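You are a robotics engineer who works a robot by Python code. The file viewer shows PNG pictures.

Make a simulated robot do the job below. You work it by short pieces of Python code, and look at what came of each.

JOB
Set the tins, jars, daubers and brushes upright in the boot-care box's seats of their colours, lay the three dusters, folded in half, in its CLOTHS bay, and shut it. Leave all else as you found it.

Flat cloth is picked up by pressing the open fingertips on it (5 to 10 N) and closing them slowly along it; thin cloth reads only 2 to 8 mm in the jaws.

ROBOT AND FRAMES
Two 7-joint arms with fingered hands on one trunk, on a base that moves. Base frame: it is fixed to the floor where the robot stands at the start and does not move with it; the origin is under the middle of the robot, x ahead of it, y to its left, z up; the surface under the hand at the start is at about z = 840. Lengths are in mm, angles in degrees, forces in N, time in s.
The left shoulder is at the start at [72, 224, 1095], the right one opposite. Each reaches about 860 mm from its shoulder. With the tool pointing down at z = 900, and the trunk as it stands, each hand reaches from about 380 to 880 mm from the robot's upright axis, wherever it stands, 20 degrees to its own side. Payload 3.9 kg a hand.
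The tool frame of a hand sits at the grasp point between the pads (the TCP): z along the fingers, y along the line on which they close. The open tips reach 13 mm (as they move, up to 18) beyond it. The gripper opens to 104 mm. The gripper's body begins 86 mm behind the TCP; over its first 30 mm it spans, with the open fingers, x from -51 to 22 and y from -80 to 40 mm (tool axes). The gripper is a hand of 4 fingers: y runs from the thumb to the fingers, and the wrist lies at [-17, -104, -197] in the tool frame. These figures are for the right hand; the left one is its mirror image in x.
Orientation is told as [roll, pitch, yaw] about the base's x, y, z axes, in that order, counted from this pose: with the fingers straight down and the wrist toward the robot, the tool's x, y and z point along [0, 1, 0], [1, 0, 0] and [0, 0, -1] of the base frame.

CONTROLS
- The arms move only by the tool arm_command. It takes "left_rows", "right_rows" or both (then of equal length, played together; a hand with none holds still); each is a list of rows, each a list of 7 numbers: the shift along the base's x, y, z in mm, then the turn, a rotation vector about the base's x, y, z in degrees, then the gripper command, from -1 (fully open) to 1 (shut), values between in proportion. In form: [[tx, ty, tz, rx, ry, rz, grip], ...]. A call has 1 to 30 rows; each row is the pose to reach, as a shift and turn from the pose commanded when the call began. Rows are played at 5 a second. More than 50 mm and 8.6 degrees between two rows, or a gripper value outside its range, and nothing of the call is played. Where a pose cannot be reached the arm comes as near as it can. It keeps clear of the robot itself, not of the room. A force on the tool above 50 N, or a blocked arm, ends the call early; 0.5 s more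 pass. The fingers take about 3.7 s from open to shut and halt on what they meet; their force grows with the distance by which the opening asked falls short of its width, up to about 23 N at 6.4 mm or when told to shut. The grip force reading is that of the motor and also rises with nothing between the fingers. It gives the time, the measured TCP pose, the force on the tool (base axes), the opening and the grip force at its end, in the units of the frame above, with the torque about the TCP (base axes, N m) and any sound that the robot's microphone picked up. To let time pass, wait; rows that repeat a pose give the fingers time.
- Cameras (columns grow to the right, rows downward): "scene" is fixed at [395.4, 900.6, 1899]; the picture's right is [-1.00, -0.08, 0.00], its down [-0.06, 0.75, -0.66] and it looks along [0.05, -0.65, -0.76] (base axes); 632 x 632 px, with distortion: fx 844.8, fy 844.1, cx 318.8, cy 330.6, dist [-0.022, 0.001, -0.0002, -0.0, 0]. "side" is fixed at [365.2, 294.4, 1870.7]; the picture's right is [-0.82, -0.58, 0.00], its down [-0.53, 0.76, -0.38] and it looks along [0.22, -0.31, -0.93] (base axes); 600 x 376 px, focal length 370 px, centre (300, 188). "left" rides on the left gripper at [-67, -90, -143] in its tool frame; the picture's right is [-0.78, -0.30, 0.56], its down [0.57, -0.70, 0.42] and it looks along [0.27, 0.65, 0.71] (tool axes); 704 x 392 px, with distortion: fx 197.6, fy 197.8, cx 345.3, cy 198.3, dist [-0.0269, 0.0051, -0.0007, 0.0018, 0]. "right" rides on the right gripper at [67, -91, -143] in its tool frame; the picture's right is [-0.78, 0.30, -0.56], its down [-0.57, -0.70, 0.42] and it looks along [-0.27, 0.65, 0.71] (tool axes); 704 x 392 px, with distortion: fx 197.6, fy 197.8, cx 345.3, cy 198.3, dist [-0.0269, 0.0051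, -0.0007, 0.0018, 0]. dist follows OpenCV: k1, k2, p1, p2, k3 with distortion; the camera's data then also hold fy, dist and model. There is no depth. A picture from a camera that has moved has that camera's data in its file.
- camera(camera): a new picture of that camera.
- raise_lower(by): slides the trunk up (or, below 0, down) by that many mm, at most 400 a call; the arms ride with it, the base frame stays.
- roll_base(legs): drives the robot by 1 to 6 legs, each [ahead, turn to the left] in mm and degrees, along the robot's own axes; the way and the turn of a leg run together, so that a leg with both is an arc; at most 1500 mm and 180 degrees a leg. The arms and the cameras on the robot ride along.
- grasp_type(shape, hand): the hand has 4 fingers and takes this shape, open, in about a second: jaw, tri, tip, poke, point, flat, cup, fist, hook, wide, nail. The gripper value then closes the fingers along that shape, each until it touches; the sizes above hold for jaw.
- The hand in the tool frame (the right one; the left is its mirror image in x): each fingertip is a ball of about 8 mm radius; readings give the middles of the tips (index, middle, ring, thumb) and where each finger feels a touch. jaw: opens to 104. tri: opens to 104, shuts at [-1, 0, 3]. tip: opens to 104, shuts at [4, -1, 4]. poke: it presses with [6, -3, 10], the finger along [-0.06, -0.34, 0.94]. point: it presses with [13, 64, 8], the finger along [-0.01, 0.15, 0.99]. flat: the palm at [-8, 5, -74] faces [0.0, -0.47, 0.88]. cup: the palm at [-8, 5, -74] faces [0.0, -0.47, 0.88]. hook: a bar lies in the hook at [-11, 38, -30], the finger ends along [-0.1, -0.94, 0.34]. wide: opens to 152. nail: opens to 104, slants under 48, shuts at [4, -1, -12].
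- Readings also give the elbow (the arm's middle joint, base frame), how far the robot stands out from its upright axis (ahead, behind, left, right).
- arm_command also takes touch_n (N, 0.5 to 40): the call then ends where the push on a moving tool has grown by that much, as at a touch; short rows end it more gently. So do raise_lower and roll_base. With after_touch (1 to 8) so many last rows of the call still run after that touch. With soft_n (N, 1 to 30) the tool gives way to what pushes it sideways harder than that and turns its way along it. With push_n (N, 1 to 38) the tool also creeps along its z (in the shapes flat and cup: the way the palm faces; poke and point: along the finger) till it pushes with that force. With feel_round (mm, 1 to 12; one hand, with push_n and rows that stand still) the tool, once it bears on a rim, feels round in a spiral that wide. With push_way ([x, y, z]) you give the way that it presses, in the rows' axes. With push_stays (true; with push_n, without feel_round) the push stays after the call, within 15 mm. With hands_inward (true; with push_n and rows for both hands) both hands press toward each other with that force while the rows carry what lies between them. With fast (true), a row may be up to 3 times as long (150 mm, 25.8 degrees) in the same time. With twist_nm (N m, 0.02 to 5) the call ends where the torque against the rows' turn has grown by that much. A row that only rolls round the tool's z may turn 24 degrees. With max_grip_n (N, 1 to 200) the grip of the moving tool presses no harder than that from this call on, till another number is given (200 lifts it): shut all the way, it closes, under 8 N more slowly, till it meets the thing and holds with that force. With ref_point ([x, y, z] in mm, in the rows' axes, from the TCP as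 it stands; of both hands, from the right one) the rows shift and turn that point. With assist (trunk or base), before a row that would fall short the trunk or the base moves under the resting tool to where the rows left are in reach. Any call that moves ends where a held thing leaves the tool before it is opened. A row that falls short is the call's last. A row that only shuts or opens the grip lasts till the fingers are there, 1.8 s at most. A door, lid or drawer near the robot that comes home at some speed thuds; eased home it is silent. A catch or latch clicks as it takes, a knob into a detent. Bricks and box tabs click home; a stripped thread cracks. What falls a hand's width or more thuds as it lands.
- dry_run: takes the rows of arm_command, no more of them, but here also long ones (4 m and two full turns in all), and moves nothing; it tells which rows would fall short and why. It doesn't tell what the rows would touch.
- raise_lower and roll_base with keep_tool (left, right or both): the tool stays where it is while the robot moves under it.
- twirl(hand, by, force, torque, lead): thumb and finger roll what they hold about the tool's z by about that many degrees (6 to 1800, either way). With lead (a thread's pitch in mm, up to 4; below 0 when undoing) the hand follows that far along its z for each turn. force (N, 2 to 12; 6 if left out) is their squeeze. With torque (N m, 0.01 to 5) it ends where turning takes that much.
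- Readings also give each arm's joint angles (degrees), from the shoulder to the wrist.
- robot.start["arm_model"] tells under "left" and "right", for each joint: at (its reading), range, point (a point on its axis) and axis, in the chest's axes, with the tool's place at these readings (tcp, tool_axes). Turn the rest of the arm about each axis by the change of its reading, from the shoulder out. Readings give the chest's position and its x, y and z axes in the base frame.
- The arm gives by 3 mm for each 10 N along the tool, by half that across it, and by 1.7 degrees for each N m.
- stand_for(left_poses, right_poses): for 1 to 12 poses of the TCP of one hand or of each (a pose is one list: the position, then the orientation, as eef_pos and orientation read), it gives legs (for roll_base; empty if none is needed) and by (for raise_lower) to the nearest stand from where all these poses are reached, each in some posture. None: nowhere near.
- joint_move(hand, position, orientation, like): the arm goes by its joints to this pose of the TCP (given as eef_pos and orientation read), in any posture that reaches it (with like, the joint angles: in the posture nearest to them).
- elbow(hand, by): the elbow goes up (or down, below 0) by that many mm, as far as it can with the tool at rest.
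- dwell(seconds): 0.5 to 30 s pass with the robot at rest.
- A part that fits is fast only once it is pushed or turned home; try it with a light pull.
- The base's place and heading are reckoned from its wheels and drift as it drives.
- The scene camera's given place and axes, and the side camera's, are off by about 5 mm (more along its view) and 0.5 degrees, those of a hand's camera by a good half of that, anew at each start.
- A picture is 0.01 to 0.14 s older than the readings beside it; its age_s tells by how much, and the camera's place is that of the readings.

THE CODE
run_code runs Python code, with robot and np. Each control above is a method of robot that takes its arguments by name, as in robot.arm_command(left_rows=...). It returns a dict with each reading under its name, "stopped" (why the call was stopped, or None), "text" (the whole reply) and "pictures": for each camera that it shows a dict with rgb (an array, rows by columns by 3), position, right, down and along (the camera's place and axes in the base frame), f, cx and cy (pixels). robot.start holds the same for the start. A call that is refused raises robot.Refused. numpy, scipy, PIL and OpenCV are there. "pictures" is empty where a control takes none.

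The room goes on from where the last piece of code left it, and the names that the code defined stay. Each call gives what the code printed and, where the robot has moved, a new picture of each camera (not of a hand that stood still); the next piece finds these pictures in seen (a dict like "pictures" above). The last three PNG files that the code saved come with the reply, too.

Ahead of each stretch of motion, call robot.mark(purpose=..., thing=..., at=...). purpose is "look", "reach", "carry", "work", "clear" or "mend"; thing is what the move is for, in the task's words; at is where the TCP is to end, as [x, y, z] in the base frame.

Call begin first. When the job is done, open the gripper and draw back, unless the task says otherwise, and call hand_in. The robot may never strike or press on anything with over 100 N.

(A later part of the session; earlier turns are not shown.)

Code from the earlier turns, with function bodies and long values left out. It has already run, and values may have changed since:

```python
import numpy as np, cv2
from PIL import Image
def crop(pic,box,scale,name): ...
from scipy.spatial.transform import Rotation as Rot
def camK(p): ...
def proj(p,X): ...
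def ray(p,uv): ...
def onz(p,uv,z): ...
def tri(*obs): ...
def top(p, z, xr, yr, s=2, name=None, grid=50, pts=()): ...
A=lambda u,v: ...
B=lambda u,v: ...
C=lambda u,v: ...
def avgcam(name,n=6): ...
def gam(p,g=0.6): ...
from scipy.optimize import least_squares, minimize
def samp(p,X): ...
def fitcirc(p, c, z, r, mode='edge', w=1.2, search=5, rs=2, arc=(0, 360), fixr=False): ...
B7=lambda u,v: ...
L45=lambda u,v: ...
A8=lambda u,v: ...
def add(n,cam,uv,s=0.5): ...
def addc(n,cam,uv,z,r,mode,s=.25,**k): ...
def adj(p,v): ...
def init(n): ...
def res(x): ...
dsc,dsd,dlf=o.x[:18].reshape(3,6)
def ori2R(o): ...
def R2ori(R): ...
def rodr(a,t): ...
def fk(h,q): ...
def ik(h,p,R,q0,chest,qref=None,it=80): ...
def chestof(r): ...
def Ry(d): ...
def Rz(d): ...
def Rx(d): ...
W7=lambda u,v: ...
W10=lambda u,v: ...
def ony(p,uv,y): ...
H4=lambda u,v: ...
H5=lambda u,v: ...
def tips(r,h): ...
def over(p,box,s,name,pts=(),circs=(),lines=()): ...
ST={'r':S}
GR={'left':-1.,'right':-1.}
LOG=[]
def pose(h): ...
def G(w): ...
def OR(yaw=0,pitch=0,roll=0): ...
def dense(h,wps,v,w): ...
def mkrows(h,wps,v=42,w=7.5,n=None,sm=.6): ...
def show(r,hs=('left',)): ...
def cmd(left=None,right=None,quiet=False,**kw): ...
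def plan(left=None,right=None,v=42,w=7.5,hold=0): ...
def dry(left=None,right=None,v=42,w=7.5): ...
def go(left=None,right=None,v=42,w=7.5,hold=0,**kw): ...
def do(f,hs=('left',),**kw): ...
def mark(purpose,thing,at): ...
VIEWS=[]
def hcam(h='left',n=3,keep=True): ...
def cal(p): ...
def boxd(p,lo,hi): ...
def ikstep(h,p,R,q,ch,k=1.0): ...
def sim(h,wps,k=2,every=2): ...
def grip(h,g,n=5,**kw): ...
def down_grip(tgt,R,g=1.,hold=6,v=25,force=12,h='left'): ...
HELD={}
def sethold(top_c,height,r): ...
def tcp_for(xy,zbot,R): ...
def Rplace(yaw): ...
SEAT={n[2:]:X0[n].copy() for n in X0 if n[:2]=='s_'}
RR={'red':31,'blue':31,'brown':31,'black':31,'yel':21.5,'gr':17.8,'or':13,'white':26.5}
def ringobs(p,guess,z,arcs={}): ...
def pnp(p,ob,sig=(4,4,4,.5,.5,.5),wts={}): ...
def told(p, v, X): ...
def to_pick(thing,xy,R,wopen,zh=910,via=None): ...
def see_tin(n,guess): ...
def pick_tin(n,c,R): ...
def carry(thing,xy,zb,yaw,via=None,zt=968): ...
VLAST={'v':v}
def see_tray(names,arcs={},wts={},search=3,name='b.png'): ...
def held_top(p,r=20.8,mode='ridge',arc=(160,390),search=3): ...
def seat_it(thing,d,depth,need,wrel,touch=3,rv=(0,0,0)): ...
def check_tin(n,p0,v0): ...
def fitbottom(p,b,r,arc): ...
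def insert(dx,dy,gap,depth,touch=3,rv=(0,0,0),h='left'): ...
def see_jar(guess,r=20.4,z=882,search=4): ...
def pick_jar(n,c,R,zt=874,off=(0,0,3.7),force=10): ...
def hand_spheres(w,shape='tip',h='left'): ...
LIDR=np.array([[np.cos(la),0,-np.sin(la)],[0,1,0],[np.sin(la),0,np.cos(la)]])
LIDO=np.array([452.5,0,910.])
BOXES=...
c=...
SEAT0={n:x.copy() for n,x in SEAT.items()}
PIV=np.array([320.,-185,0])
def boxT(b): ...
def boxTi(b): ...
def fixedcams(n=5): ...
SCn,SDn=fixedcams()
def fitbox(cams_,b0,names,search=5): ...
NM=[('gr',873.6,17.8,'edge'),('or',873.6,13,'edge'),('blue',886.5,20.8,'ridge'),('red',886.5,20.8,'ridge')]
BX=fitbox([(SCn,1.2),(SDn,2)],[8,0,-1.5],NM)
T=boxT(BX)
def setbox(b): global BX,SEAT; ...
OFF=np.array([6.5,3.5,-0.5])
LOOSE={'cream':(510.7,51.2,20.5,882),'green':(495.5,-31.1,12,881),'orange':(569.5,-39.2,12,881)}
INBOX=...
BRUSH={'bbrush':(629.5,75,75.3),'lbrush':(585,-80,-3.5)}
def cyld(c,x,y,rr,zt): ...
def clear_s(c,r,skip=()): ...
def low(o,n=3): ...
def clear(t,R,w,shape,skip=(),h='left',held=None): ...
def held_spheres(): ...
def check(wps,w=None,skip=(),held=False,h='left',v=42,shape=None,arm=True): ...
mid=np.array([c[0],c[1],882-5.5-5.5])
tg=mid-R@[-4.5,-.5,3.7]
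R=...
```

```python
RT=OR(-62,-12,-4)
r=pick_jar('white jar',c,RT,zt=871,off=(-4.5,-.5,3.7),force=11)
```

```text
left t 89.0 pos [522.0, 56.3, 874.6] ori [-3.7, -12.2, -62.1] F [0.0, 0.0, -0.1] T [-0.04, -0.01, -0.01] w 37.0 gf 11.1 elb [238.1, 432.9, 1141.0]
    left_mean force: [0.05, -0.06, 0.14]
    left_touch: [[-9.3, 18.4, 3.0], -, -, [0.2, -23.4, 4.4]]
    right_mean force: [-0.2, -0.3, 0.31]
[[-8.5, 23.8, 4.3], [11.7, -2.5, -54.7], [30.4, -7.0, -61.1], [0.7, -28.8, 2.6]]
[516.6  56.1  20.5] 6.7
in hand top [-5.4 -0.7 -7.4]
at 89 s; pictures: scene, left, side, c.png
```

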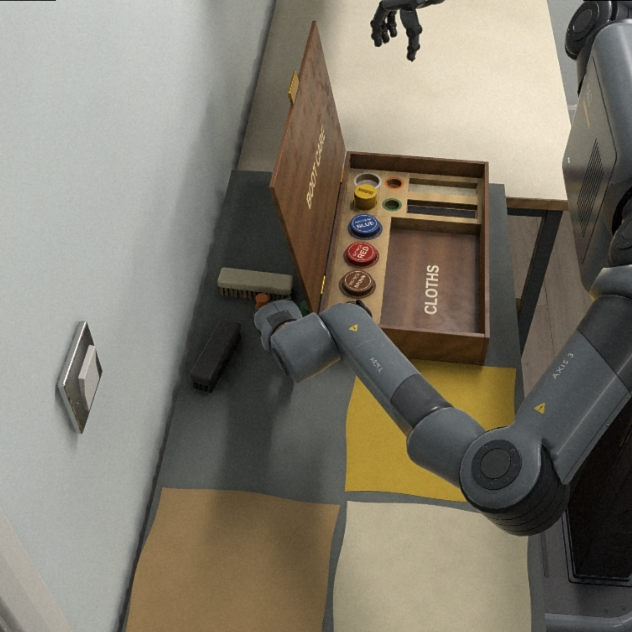

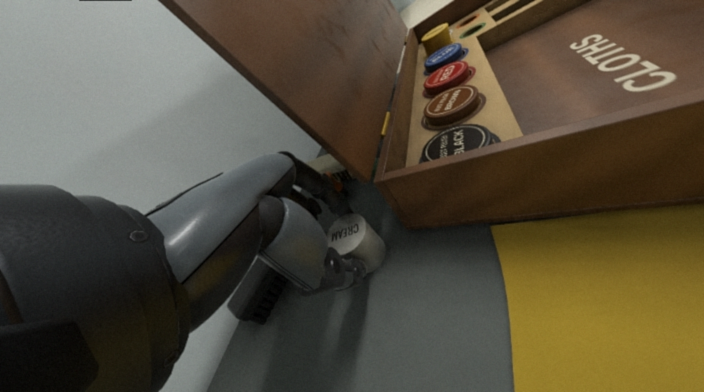

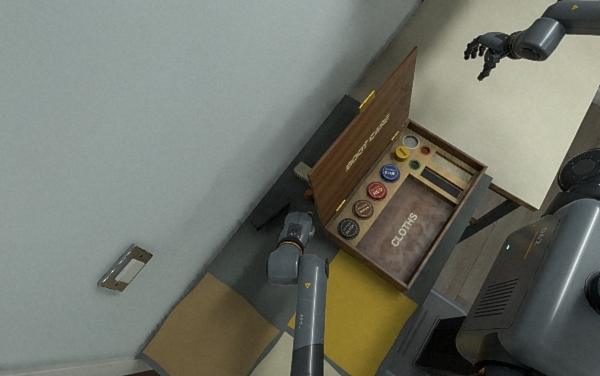

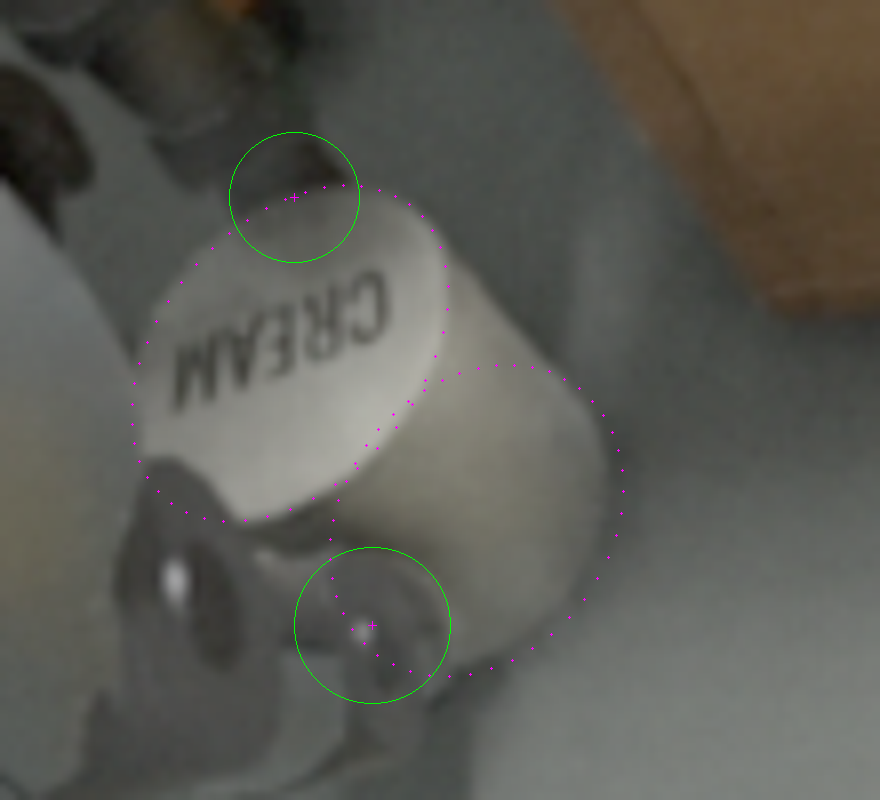

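```python
del LOOSE['cream']
Rp=Rplace(-35);t0=pose('left')[0];tg=tcp_for(SEAT['white'][:2]+[7.5,5],890,Rp)
wl=[(t0+[6,22,22],None,None,25),([505,140,950],None),([410,130,975],Rplace(-58)),([375,20,978],Rplace(-52)),([385,-280,975],Rplace(-40)),(tg+[-8,10,38],Rp),(tg,Rp,None,22)]
ok,m=check(wl,w=37,held=True,skip=['table'])
if ok and m>4:
    mark('carry','white jar',tg);go(wl)
    VLAST['v']=np.array([-6.5,-3.7,0,-.4,.4,0])
    p,v=see_tray(['gr','or','white'],{'white':(110,250)},wts={'white':.4},search=3)
    b=held_top(p,20.5,'edge',(190,390));X=told(p,v,SEAT['white']);print('to go',X-b)
    print('bottom',b,fitbottom(p,b,20.5,(130,250)))
    over(gam(p),(310,190,420,290),8,'a.png',[],[(b,20.5),(b+[0,0,42],20.5),(X,21.5)])
```

```text
22 rows; hand {'lid': (7.4, 21), 'back': (14.3, 21), 'right': (14.4, 21), 'tray': (16.9, 21)} arm {'leftw': (84.5, 16), 'front': (91.4, 16)} 
left t 94.9 pos [422.7, -355.5, 924.3] ori [-4.0, -12.2, -35.0] F [-0.3, 0.0, -0.5] T [0.0, -0.04, 0.01] w 35.8 gf 10.8 elb [298.9, 98.9, 1115.9]
    left_touch: [[-9.2, 18.1, 2.4], -, -, [-1.9, -23.3, 3.8]]
pnp [-1.04, -5.81, -3.5, 0.51, 1.4, 0.04] res [-1.5  0.6  0.2 -2.7  2.3  3.4]
gr [-0.2 -0.3 -0.2] 10.5
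or [-0.3  0.6  0. ] 9.5
white [-0.7  1.3  0. ] 6.9
pnp [-4.26, -3.78, -2.02, -0.08, 0.62, -0.34] res [-0.2  0.4 -0.6 -0.5  1.5  0.1]
held top [ 418.  -358.2  931.7] seen [ 417.9 -357.8   21.2] 11.1 up [  0.3   0.4 100. ]
to go [ -0.9   0.4 -12.8]
bottom [ 417.8 -357.9  889.7] (array([ 419.6, -358.5,   20.5]), np.float64(8.4))
at 95 s; pictures: scene, left, side, b.png, a.png
```

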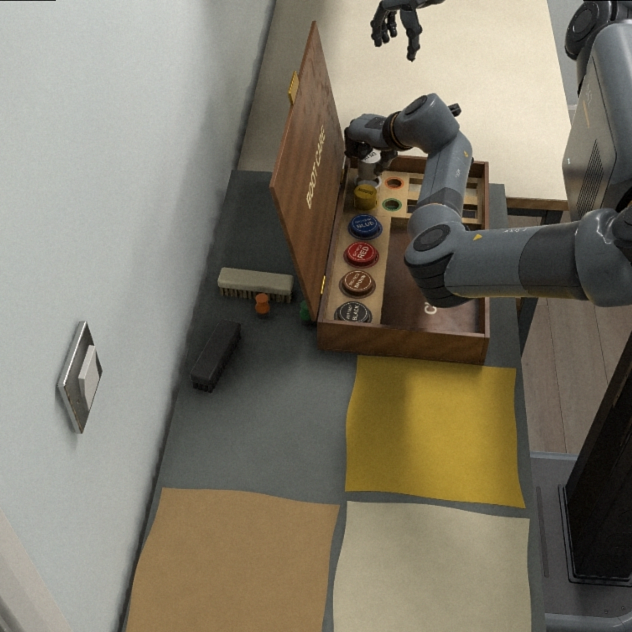

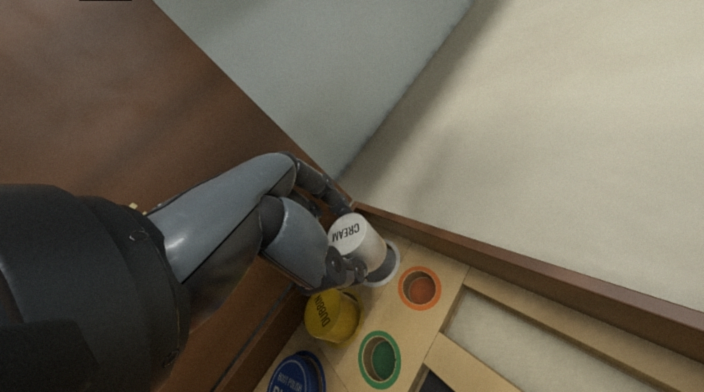

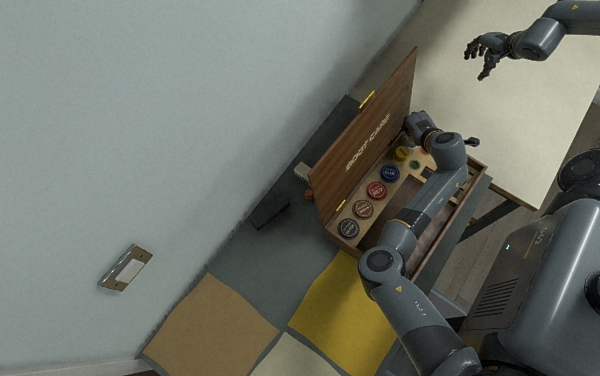

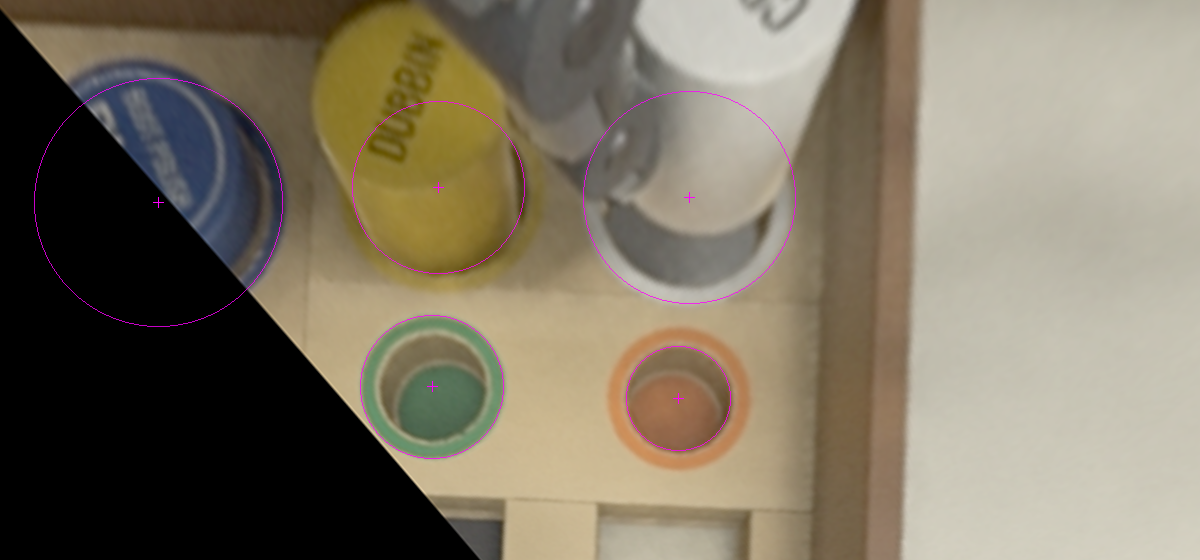

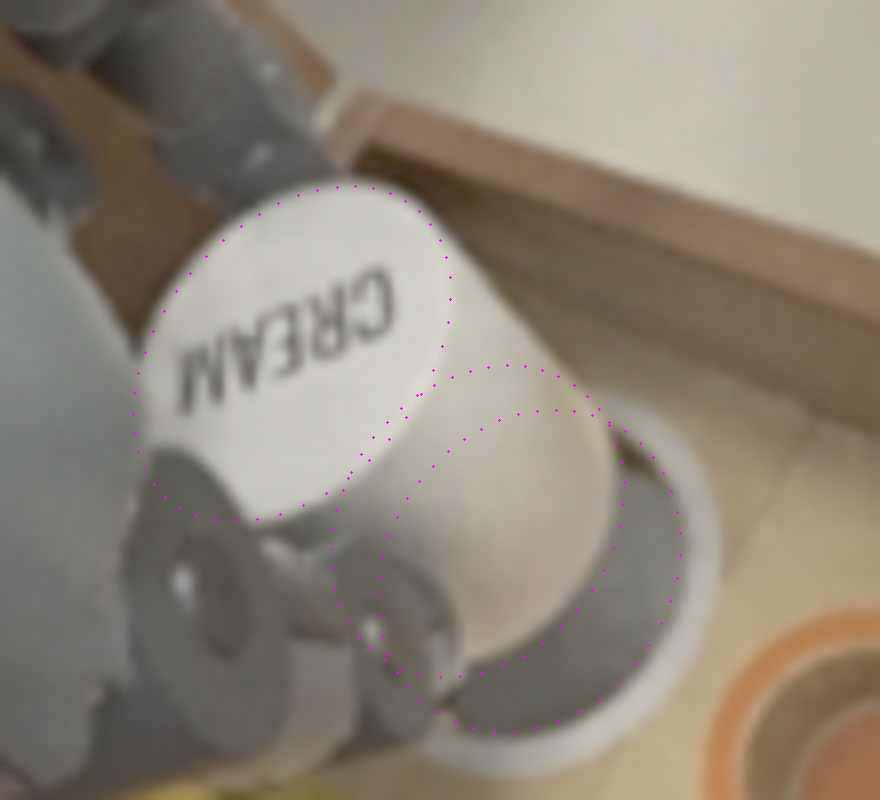

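```python
d=np.array([-.5,.6,-13.7])
ok=seat_it('white jar',d,10,5,44,touch=2.5)
p2=hcam();over(gam(p2),(290,160,450,320),5,'a.png',[],[(X+[.8,0,27.5],20.3)])
```

```text
left t 97.0 pos [422.6, -354.0, 900.6] ori [-4.1, -12.4, -35.0] F [-0.3, -0.1, -0.4] T [-0.03, -0.05, 0.01] w 34.3 gf 11.0 elb [318.9, 92.1, 1155.9]
    left_touch: [[-9.3, 18.4, 3.5], -, -, [-1.8, -23.5, 4.1]]
moved [ -0.1   1.5 -23.7] into seat 10.0
left t 98.6 pos [422.6, -354.2, 901.6] ori [-4.1, -12.4, -35.0] F [0.1, 0.2, 0.1] T [-0.02, 0.02, -0.03] w 43.4 gf 0.1 elb [320.1, 92.1, 1156.9]
at 99 s; pictures: scene, left, side, a.png
```

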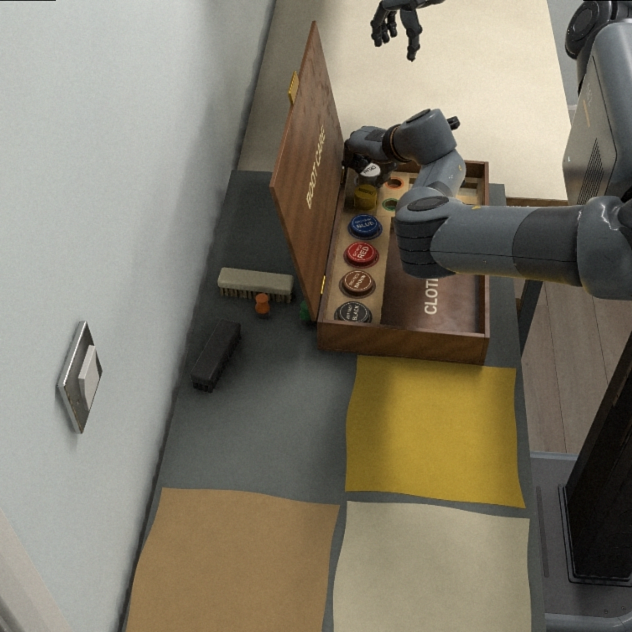

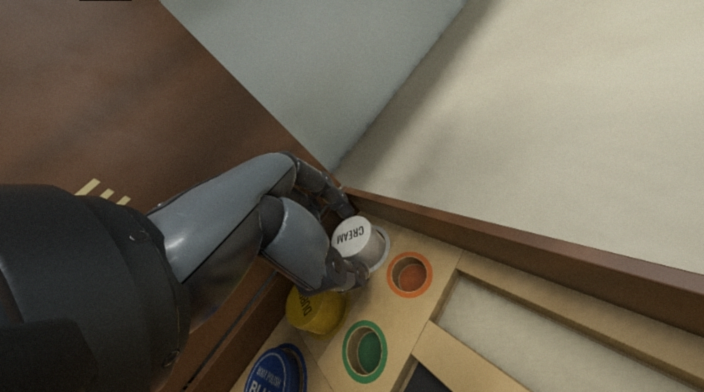

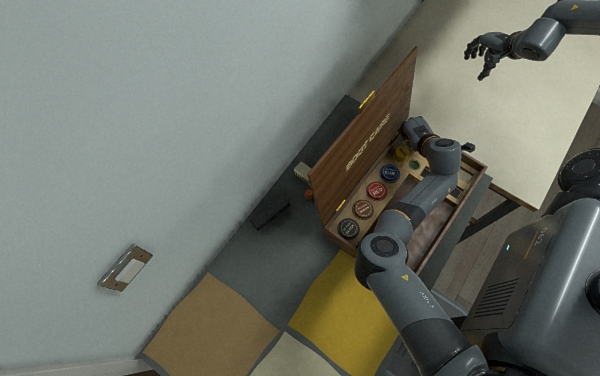

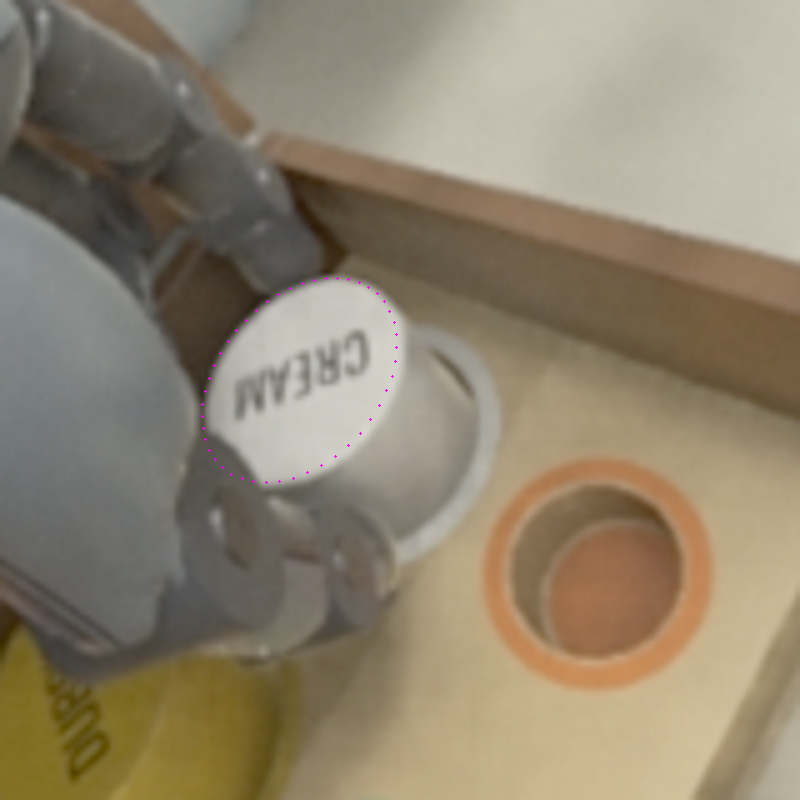

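```python
INBOX['wj']=(408.8,-363.8,20.5,902)
pv=cal([q for q in VIEWS if abs(q['tcp'][0]-606.9)<.3][0]);pw=cal([q for q in VIEWS if abs(q['tcp'][0]-500.6)<.3][0])
im=Image.new('RGB',(1500,750))
im.paste(over(gam(pv,.5),(380,20,480,120),7.5,None),(0,0));im.paste(over(gam(pw,.5),(300,10,400,110),7.5,None),(750,0));im.save('a.png')
SCn,SDn=fixedcams(8)
c0=np.array([569.5,-39.2,0])
over(gam(SCn,.5),(245,280,325,335),14,'b.png',[],[(c0+[0,0,z],r) for z,r in((880.5,10),(860,12),(840,12))])
import itertools
qn=ST['r']['left_joint angles'];chn=chestof(ST['r'])
def armclear(t,R,q0,h='left',ch=None):
    q,e,pts=ik(h,t,R,q0,ch or chn,it=40);c=np.vstack([np.linspace(pts[3],pts[4],3),np.linspace(pts[4],pts[5],7)])
    return low(clear_s(c-OFF,np.r_[[55]*3,[42]*7]),1),q.round(),round(e,1)
OFFT=np.array([-3,-.5,3.7])
for n,sn in(('orange','or'),('green','gr')):
    res_=[]
    for pit,rol in itertools.product((0,-10,-20,10),(-40,-30,-20,-10,0)):
        mid=np.array([*LOOSE[n][:2],880.5-6-16*abs(np.sin(np.radians(pit)))])+OFF
        pk=max([(min(clear(mid-OR(y,pit,rol)@OFFT,OR(y,pit,rol),30,'tip',[n,'table']).values()),y) for y in range(-140,-30,10)])
        mid2=SEAT[sn]+OFF+[0,0,mid[2]-840-10]
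        pl=max([(min(clear(mid2-OR(y,pit,rol)@OFFT,OR(y,pit,rol),24,'tip',['tray','tray2']).values()),y) for y in range(-90,-15,10)])
        res_.append((min(pk[0],pl[0]),pit,rol,pk,pl))
    for a in sorted(res_,reverse=True)[:8]:print(n,a)
```

```text
orange (0.9, -20, -30, (0.9, -40), (2.7, -40))
orange (-0.3, -20, -20, (-0.3, -40), (8.7, -40))
orange (-0.5, -10, -30, (-0.5, -40), (0.8, -40))
orange (-0.7, 0, 0, (-0.7, -130), (3.9, -30))
orange (-0.9, 10, 0, (-0.9, -140), (0.3, -30))
orange (-1.7, -10, -20, (-1.7, -40), (7.3, -30))
orange (-2.2, 0, -40, (-0.7, -40), (-2.2, -40))
orange (-2.3, -20, -10, (-2.3, -50), (9.4, -30))
green (9.0, -20, -20, (9.6, -90), (9.0, -30))
green (7.3, -10, -20, (10.4, -90), (7.3, -30))
green (5.2, 0, -20, (9.8, -90), (5.2, -30))
green (4.9, -20, -40, (4.9, -60), (6.5, -30))
green (4.3, -20, -30, (4.3, -100), (8.4, -30))
green (4.2, -10, -30, (4.2, -90), (6.4, -30))
green (4.0, 0, -30, (5.2, -90), (4.0, -30))
green (3.8, -10, -40, (3.8, -60), (5.1, -30))
at 99 s; pictures: a.png, b.png
```

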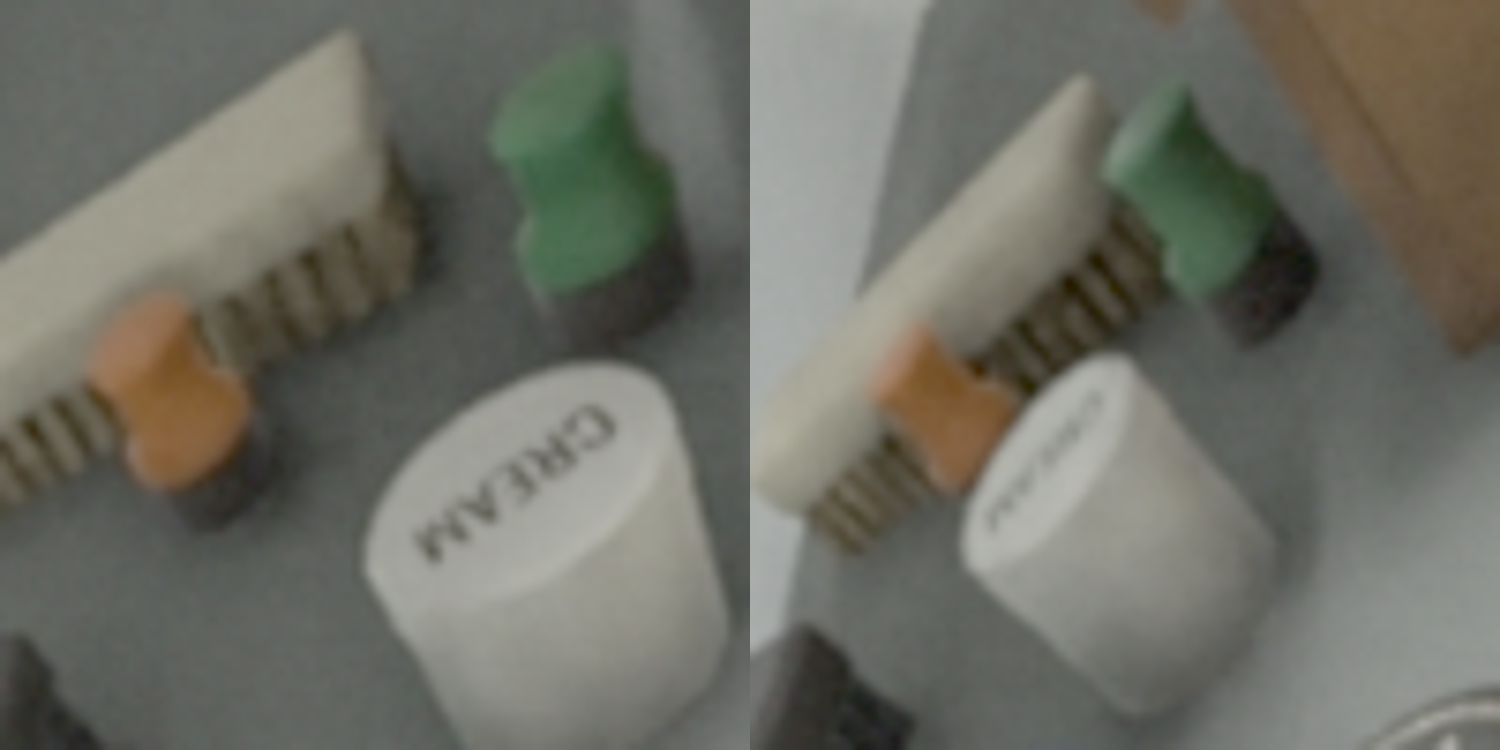

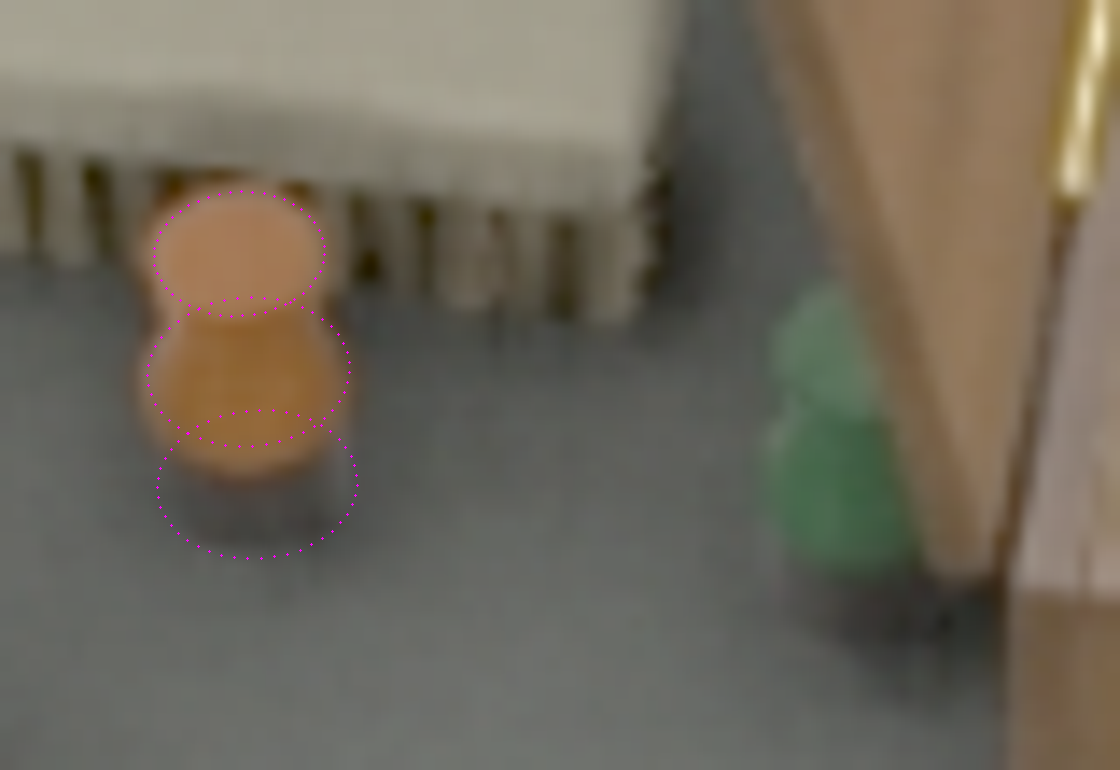

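```python
res_=[]
for pit,rol in itertools.product(range(-20,21,5),range(-45,6,5)):
    mid=np.array([*LOOSE['orange'][:2],880.5-6-16*abs(np.sin(np.radians(pit)))])+OFF
    pk=max([(min(clear(mid-OR(y,pit,rol)@OFFT,OR(y,pit,rol),27,'tip',['orange','green']).values()),y) for y in list(range(-160,-119,10))+list(range(-60,21,5))])
    mid2=SEAT['or']+OFF+[0,0,mid[2]-840-10]
    pl=max([(min(clear(mid2-OR(y,pit,rol)@OFFT,OR(y,pit,rol),24,'tip',[]).values()),y) for y in range(-90,1,10)])
    res_.append((min(pk[0],pl[0]),pit,rol,pk,pl,mid,mid2))
for a in sorted(res_,key=lambda a:-a[0])[:10]:
    _,pit,rol,pk,pl,mid,mid2=a;R=OR(pk[1],pit,rol);R2=OR(pl[1],pit,rol)
    print(a[:5],clear(mid-R@OFFT,R,27,'tip',['orange','green']),armclear(mid-R@OFFT,R,[40,30,-50,90,60,-60,0]),armclear(mid2-R2@OFFT,R2,qn))
```

```text
(2.8, -20, -25, (3.0, -25), (2.8, 0)) {'lbrush': 3.0, 'lid': 4.1, 'table': 12.8} ({'lid': 50.1}, array([ 19.,  26., -44.,  96.,  31., -29.,  27.]), np.float64(0.0)) ({'front': 29.8}, array([ 28., -20., -87.,  63., -36., -69., 113.]), np.float64(0.0))
(2.7, 0, 5, (2.7, -140), (3.3, -20)) {'wall': 2.7, 'lbrush': 3.7, 'table': 25.1} ({'wall': 2.3}, array([  65.,    8.,  -52.,   42.,   93.,  -88., -105.]), np.float64(0.0)) ({'lid': 158.1}, array([ 76., -22., -94.,  60.,  35., -77.,  93.]), np.float64(45.2))
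(2.5, -20, -30, (4.7, -20), (2.5, 0)) {'lbrush': 4.7, 'lid': 6.3, 'bbrush': 10.0} ({'lid': 54.2}, array([ 17.,  24., -43.,  95.,  30., -27.,  30.]), np.float64(0.0)) ({'front': 21.4}, array([ 25., -17., -85.,  65., -41., -63., 116.]), np.float64(0.0))
(2.5, -15, -25, (2.5, -25), (4.6, -40)) {'lbrush': 2.5, 'lid': 4.0, 'bbrush': 15.0} ({'lid': 44.1}, array([ 22.,  27., -46.,  96.,  33., -34.,  30.]), np.float64(0.0)) ({'leftw': 53.8}, array([ 43.,  -3., -83.,  79.,   0., -37.,  79.]), np.float64(0.0))
(2.3, -20, -35, (5.6, -15), (2.3, 0)) {'bbrush': 5.6, 'lbrush': 6.5, 'lid': 7.9} ({'lid': 57.7}, array([ 14.,  22., -41.,  95.,  29., -24.,  33.]), np.float64(0.0)) ({'front': 14.6}, array([ 22., -15., -83.,  67., -46., -58., 119.]), np.float64(0.0))
(2.3, 10, -5, (7.3, -160), (2.3, -30)) {'wall': 7.3, 'lbrush': 8.5, 'table': 19.7} ({'lid': -38.2}, array([  78.,   -9.,  -64.,   15.,   91.,  -94., -122.]), np.float64(7.8)) ({'lid': 137.6}, array([ 74., -18., -89.,  65.,  44., -65.,  80.]), np.float64(0.0))
(2.1, -15, -45, (2.1, -40), (2.3, 0)) {'lbrush': 2.1, 'bbrush': 2.8, 'table': 14.9} ({'bbrush': 73.6}, array([ 31.,  19., -28.,  72.,  92., -54., -23.]), np.float64(0.0)) ({'front': 8.8}, array([ 17., -12., -79.,  69., -50., -46., 124.]), np.float64(0.0))
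(2.1, -15, -40, (4.2, -25), (2.1, 0)) {'bbrush': 4.2, 'lbrush': 4.2, 'table': 15.1} ({'lid': 77.3}, array([ 23.,  27., -40.,  91.,  68., -31.,   8.]), np.float64(0.0)) ({'front': 12.8}, array([ 20., -13., -81.,  70., -44., -52., 119.]), np.float64(0.0))
(2.1, -15, -30, (4.3, -20), (2.1, -10)) {'lbrush': 4.3, 'lid': 6.3, 'bbrush': 10.0} ({'lid': 49.2}, array([ 20.,  26., -44.,  95.,  32., -32.,  34.]), np.float64(0.0)) ({'front': 23.0}, array([ 28., -12., -83.,  73., -29., -56., 106.]), np.float64(0.0))
(2.0, -20, -40, (3.7, -25), (2.0, 0)) {'bbrush': 3.7, 'lbrush': 4.7, 'table': 12.0} ({'lid': 80.7}, array([ 21.,  27., -39.,  91.,  72., -28.,  -1.]), np.float64(0.0)) ({'front': 9.0}, array([ 20., -13., -82.,  67., -51., -51., 123.]), np.float64(0.0))
at 99 s; pictures: none, as the robot has not moved
```

```python
res_=[]
for pit,rol in itertools.product((0,5),range(5,41,5)):
    mid=np.array([*LOOSE['orange'][:2],880.5-8])+OFF
    pl=max([(min(clear(SEAT['or']+OFF+[0,0,mid[2]-840-11]-OR(y,pit,rol)@OFFT,OR(y,pit,rol),24,'tip',[]).values()),y) for y in range(-100,-19,10)])
    for y in range(-180,-129,10):
        R=OR(y,pit,rol);pk=min(clear(mid-R@OFFT,R,28,'tip',['orange','green']).values())
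        if pk>2:
            a,q,e=armclear(mid-R@OFFT,R,[65,8,-52,50,93,-80,-90])
            res_.append((min(pk,pl[0],a[list(a)[0]]-5,20-e*5),pit,rol,y,pk,pl,a,q,e))
for a in sorted(res_,key=lambda a:-a[0])[:10]:print(a)
for y in(-25,-35,-45,-60,-75):
    R=OR(y,0,-18);t=SEAT['gr']+OFF+[0,0,32-11]-R@OFFT;print('green place',y,clear(t,R,24,'tip'),armclear(t,R,qn))
for rol in(-14,-18,-22):
  for y in(-80,-90,-100):
    R=OR(y,0,rol);t=np.array([495.5,-31.1,872])+OFF-R@OFFT;print('green pick',rol,y,clear(t,R,30,'tip',['green']),armclear(t,R,[48,33,-54,93,87,-67,-31]))
```

```text
(2.6, 0, 10, -140, 2.6, (2.6, -20), {'wall': 13.6}, array([  61.,   14.,  -52.,   52.,   94.,  -84., -104.]), np.float64(0.0))
(2.6, 0, 15, -150, 6.8, (2.6, -20), {'wall': 9.8}, array([  62.,   13.,  -52.,   50.,   95.,  -87., -116.]), np.float64(0.0))
(2.5, 0, 15, -140, 2.5, (2.6, -20), {'wall': 24.8}, array([  57.,   17.,  -51.,   60.,   94.,  -81., -105.]), np.float64(0.0))
(1.7, 5, 10, -150, 6.1, (1.7, -20), {'lid': 10.4}, array([  64.,   12.,  -57.,   51.,   93.,  -86., -111.]), np.float64(0.0))
(0.6, 5, 15, -160, 11.0, (0.6, -20), {'lid': 13.0}, array([  64.,   12.,  -56.,   50.,   94.,  -89., -123.]), np.float64(0.0))
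(0.6, 5, 15, -150, 6.3, (0.6, -20), {'lid': 17.8}, array([  61.,   16.,  -56.,   58.,   93.,  -83., -112.]), np.float64(0.0))
(0.3, 0, 20, -150, 6.7, (0.3, -20), {'wall': 18.3}, array([  58.,   16.,  -50.,   56.,   95.,  -84., -118.]), np.float64(0.0))
(0.3, 0, 20, -140, 2.5, (0.3, -20), {'wall': 35.9}, array([  54.,   20.,  -50.,   66.,   93.,  -77., -106.]), np.float64(0.0))
(-1.4, 5, 20, -170, 7.4, (-1.4, -20), {'wall': 6.8}, array([  65.,   10.,  -55.,   45.,   94.,  -92., -137.]), np.float64(0.0))
(-1.4, 5, 20, -160, 10.8, (-1.4, -20), {'wall': 19.1}, array([  61.,   15.,  -54.,   55.,   94.,  -86., -125.]), np.float64(0.0))
green place -25 {'yj': 2.0, 'tray2': 12.3, 'tray': 14.4} ({'leftw': 85.7}, array([ 48.,   1., -84.,  91.,  12., -65.,  88.]), np.float64(0.0))
green place -35 {'yj': 5.3, 'tray2': 12.3, 'tray': 14.4} ({'leftw': 99.5}, array([ 52.,   4., -84.,  92.,  20., -58.,  79.]), np.float64(0.0))
green place -45 {'yj': 3.0, 'tray2': 12.3, 'tray': 14.4} ({'lid': 110.2}, array([ 57.,   6., -85.,  91.,  29., -50.,  69.]), np.float64(0.0))
green place -60 {'yj': 3.0, 'tray2': 12.3, 'tray': 13.2} ({'lid': 76.8}, array([ 65.,   7., -87.,  89.,  48., -40.,  51.]), np.float64(0.0))
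green place -75 {'yj': 3.0, 'tray': 12.3, 'tray2': 12.3} ({'lid': 44.2}, array([ 73.,   5., -88.,  83.,  75., -35.,  23.]), np.float64(0.0))
green pick -14 -80 {'lid': -8.7, 'orange': 10.5, 'back': 15.6} ({'lid': 17.5}, array([ 44.,  32., -55.,  90.,  82., -62., -26.]), np.float64(0.0))
green pick -14 -90 {'lid': 1.5, 'back': 11.9, 'orange': 14.3} ({'lid': 19.9}, array([ 48.,  29., -55.,  84.,  88., -68., -37.]), np.float64(0.0))
green pick -14 -100 {'lid': 0.8, 'back': 7.9, 'tray': 10.9} ({'lid': 21.6}, array([ 51.,  26., -55.,  78.,  93., -74., -48.]), np.float64(0.0))
green pick -18 -80 {'lid': 1.0, 'orange': 7.2, 'back': 15.8} ({'lid': 26.3}, array([ 45.,  30., -53.,  86.,  86., -65., -27.]), np.float64(0.0))
green pick -18 -90 {'lid': 9.5, 'orange': 11.4, 'lbrush': 11.9} ({'lid': 30.4}, array([ 49.,  27., -54.,  80.,  91., -71., -38.]), np.float64(0.0))
green pick -18 -100 {'lid': 4.7, 'back': 8.0, 'lbrush': 10.3} ({'lid': 25.7}, array([ 53.,  23., -55.,  72.,  95., -77., -49.]), np.float64(0.0))
green pick -22 -80 {'orange': 4.1, 'lid': 10.5, 'lbrush': 14.1} ({'lid': 36.5}, array([ 46.,  28., -52.,  82.,  90., -68., -29.]), np.float64(0.0))
green pick -22 -90 {'orange': 8.7, 'lbrush': 8.9, 'lid': 10.1} ({'lid': 36.3}, array([ 50.,  25., -53.,  74.,  94., -74., -40.]), np.float64(0.0))
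green pick -22 -100 {'lbrush': 7.0, 'lid': 7.1, 'back': 8.1} ({'lid': 31.7}, array([ 54.,  20., -54.,  66.,  97., -81., -50.]), np.float64(0.0))
at 99 s; pictures: none, as the robot has not moved
```

```python
RT=OR(-90,-4,-20);t0,Rn=pose('left');hv=np.array([522,0,912.])
wl=[(t0+[-5,4,45],None,None,25),([378,-260,972],OR(-45,-10,-4)),([375,40,975],OR(-60,-8,-6),G(32)),([420,135,965],OR(-75,-6,-10)),([520,115,945],RT),([530,45,925],RT),(hv,RT,None,25)]
ok,m=check(wl,skip=['wj'])
if ok and m>1:
    mark('reach','green dauber',hv);go(wl);print(ST['r']['left_fingertips'])
    p=hcam()
    for n in('green','orange'):print(n,fitcirc(p,np.array(LOOSE[n][:2])+OFF[:2],880.5,10.3,'edge',w=.8,search=4,rs=0)[::2])
    over(gam(p,.45),(280,160,440,320),6,'a.png',p['tips'],[([*(np.array(LOOSE[n][:2])+OFF[:2]),z],r) for n in('green','orange') for z,r in((880.5,10.3),(840,12))])
```

```text
23 rows; hand {'back': (2.6, 0), 'lid': (2.8, 0), 'right': (4.3, 0), 'tray': (12.5, 0)} arm {'wall': (48.9, 19), 'lid': (69.5, 22)} 
left t 103.8 pos [521.6, -0.2, 912.0] ori [-19.9, -3.7, -89.6] F [0.2, 0.1, 0.1] T [0.0, 0.02, -0.03] w 33.8 gf 0.1 elb [372.2, 292.2, 1274.0]
[[-9.6, 22.7, 3.4], [11.5, -3.2, -46.0], [30.0, -7.2, -55.6], [0.5, -24.7, 2.5]]
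green (array([503.3, -32.9,  10. ]), np.float64(3.2657041549682617))
orange (array([576.4, -32.1,  10.1]), np.float64(1.8697441816329956))
at 104 s; pictures: scene, left, side, a.png
```

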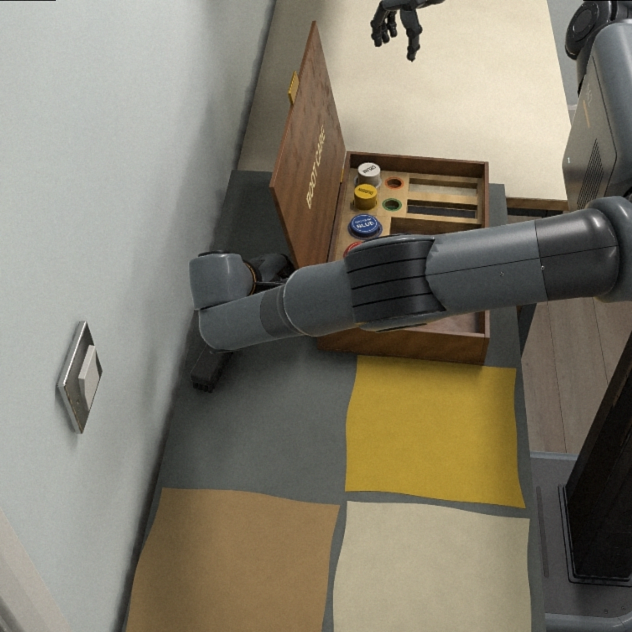

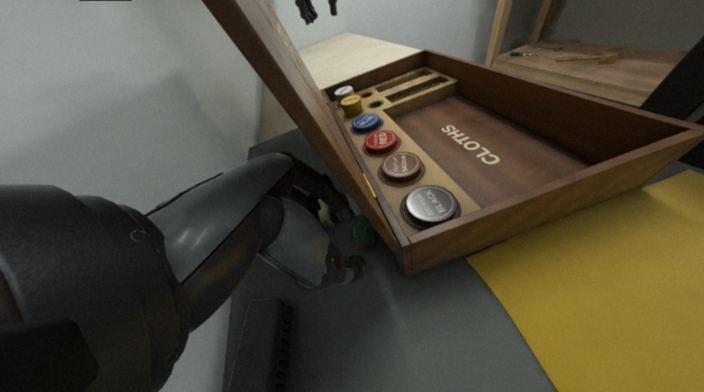

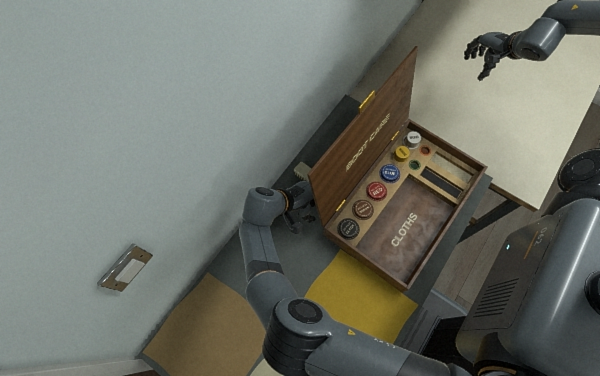

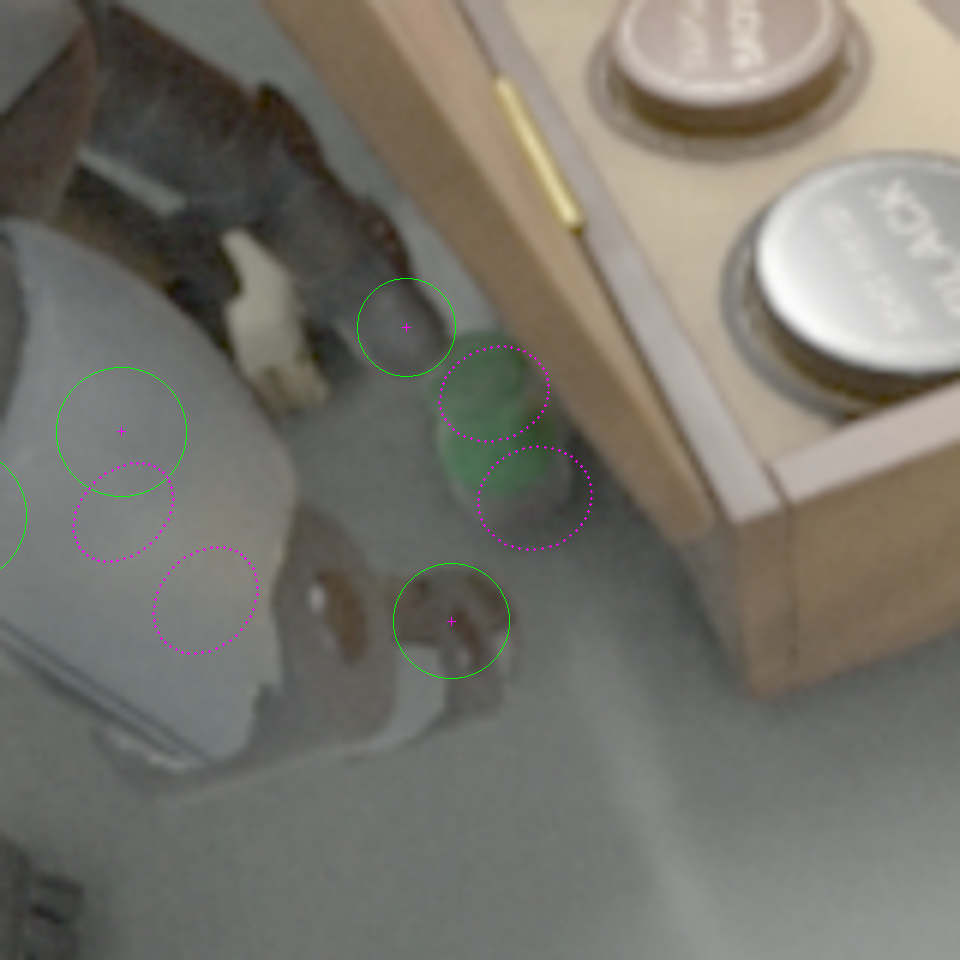

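```python
p=hcam(n=12)
def enh(p,lo,hi,g=.8):
    q=dict(p);q['rgb']=(255*np.clip((p['rgb'].astype(float)-lo)/(hi-lo),0,1)**g).astype(np.uint8);return q
ob={}
for n in('black','brown','red'):
    c,px,f=fitcirc(p,SEAT[n]+OFF,873.6,31,'edge',w=.9,search=7,rs=0,arc=(20,220),fixr=True);ob[n]=(c,px);print(n,c[:2]-SEAT[n][:2],round(f,1))
v=pnp(p,ob);print('green via model',told(p,v,[495.5,-31.1,880.5]))
pe=enh(p,5,70)
for z in(878,880.5,883):print(z,fitcirc(pe,[503.5,-32.5],z,10.3,'edge',w=.8,search=3,rs=0,fixr=True)[::2])
g=np.array([503.5,-32.5,0])
over(pe,(335,200,395,265),15,'a.png',[],[(g+[0,0,z],r) for z,r in((880.5,10.3),(856,12),(840,12))])
top(gam(adj(p,v)),873.6,(360,480),(-240,50),4,'b.png',grid=0,pts=[(*SEAT[n][:2],RR[n]) for n in RR])
```

```text
black [ 7.5 -2.1] 7.1
brown [ 7.7 -3.7] 7.6
red [ 8.1 -4.1] 6.4
pnp [-6.66, 0.01, -1.9, 0.19, 0.29, -0.33] res [-0.1 -0.4  0.4  0.7 -0.1 -0.2]
green via model [503.8 -31.7 882.8]
878 (array([503.2, -34.9,  10.3]), np.float64(6.177129745483398))
880.5 (array([503.1, -32.4,  10.3]), np.float64(6.1229071617126465))
883 (array([503.3, -30.2,  10.3]), np.float64(6.198022842407227))
at 104 s; pictures: a.png, b.png
```

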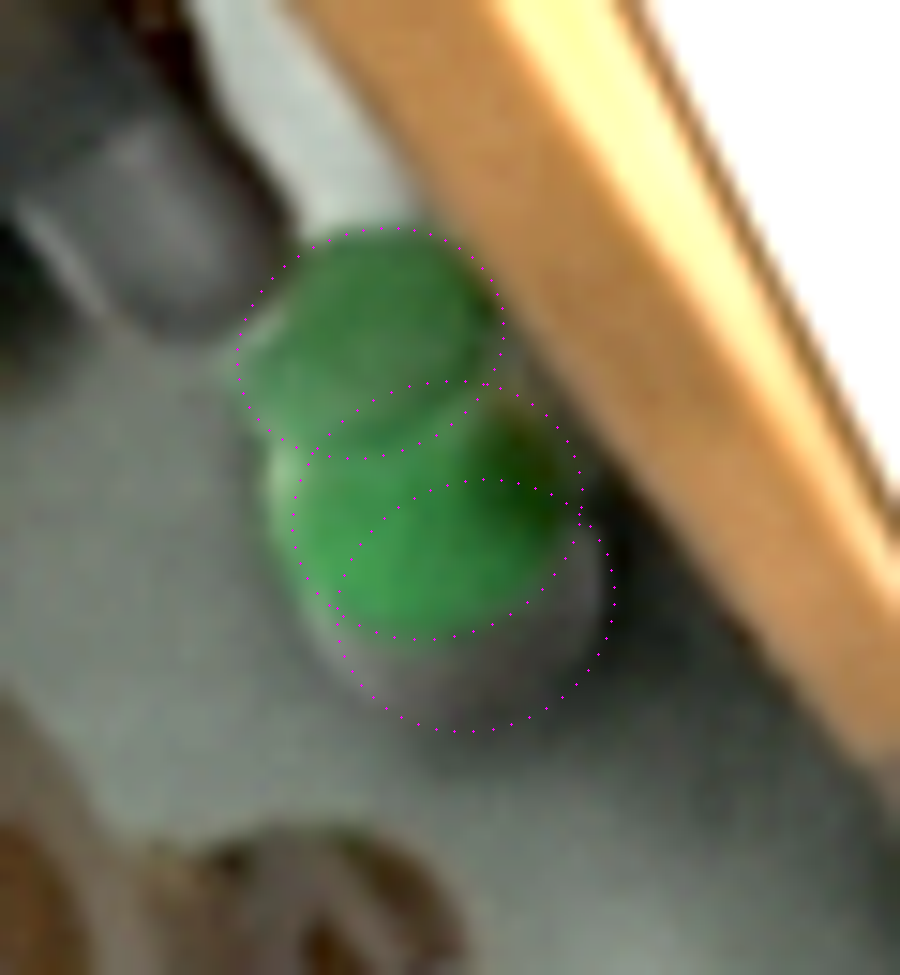

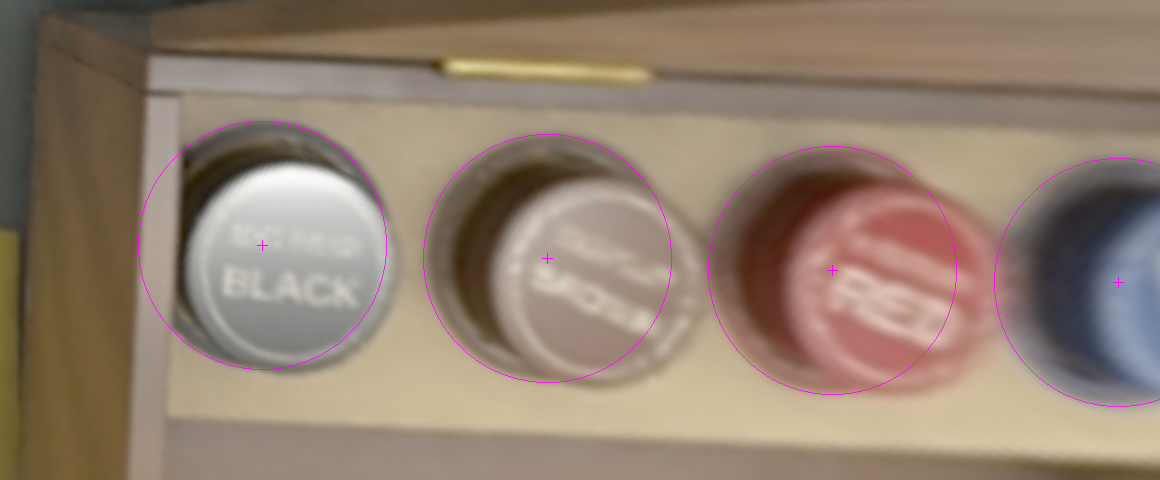

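```python
OFF=np.array([8.3,0.3,1.5])
RT=OR(-90,-1,-20);OFFT=np.array([-3.9,-1.2,3.3]);mid=np.array([504.2,-31.4,872.5]);tg=mid-RT@OFFT
wl=[(tg+[5,3,26],RT),(tg,RT)]
ok,m=check(wl,skip=['green'],v=14)
print(check(wl,v=14))
if ok and m>2:
    mark('reach','green dauber',tg)
    rows=mkrows('left',wl,v=12);last=rows[-1].copy();last[6]=1
    r=cmd(left=np.vstack([rows,rows[-1:],[last]*3]),max_grip_n=7);print(r['left_fingertips'])
    p=hcam(n=10);over(enh(p,5,80),(315,200,395,285),11,'a.png',p['tips'],[([504.2,-31.4,z],rr) for z,rr in((882,10.3),(857,12),(841.5,12))])
```

```text
7 rows; hand {'lbrush': (8.8, 6), 'orange': (8.9, 6), 'lid': (11.3, 6), 'back': (13.3, 6)} arm {'lid': (38.5, 6), 'wall': (58.4, 0)} 
7 rows; hand {'green': (2.1, 6), 'lbrush': (8.8, 6), 'orange': (8.9, 6), 'lid': (11.3, 6)} arm {'lid': (38.5, 6), 'wall': (58.4, 0)} 
(True, 2.1)
left t 107.4 pos [509.2, -31.9, 874.9] ori [-19.7, -1.2, -90.1] F [0.0, 0.0, 0.4] T [0.04, -0.01, -0.02] w 14.9 gf 6.6 elb [376.1, 262.0, 1251.0]
    left_mean force: [0.05, 0.02, 0.04]
    left_touch: [[-6.0, 5.6, 3.0], -, -, [-1.1, -11.6, 2.9]]
    right_mean force: [0.01, -0.25, 0.4]
[[-7.7, 12.0, 4.1], [11.0, -3.8, -54.3], [30.1, -6.7, -61.7], [1.3, -18.6, 3.1]]
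at 107 s; pictures: scene, left, side, a.png
```

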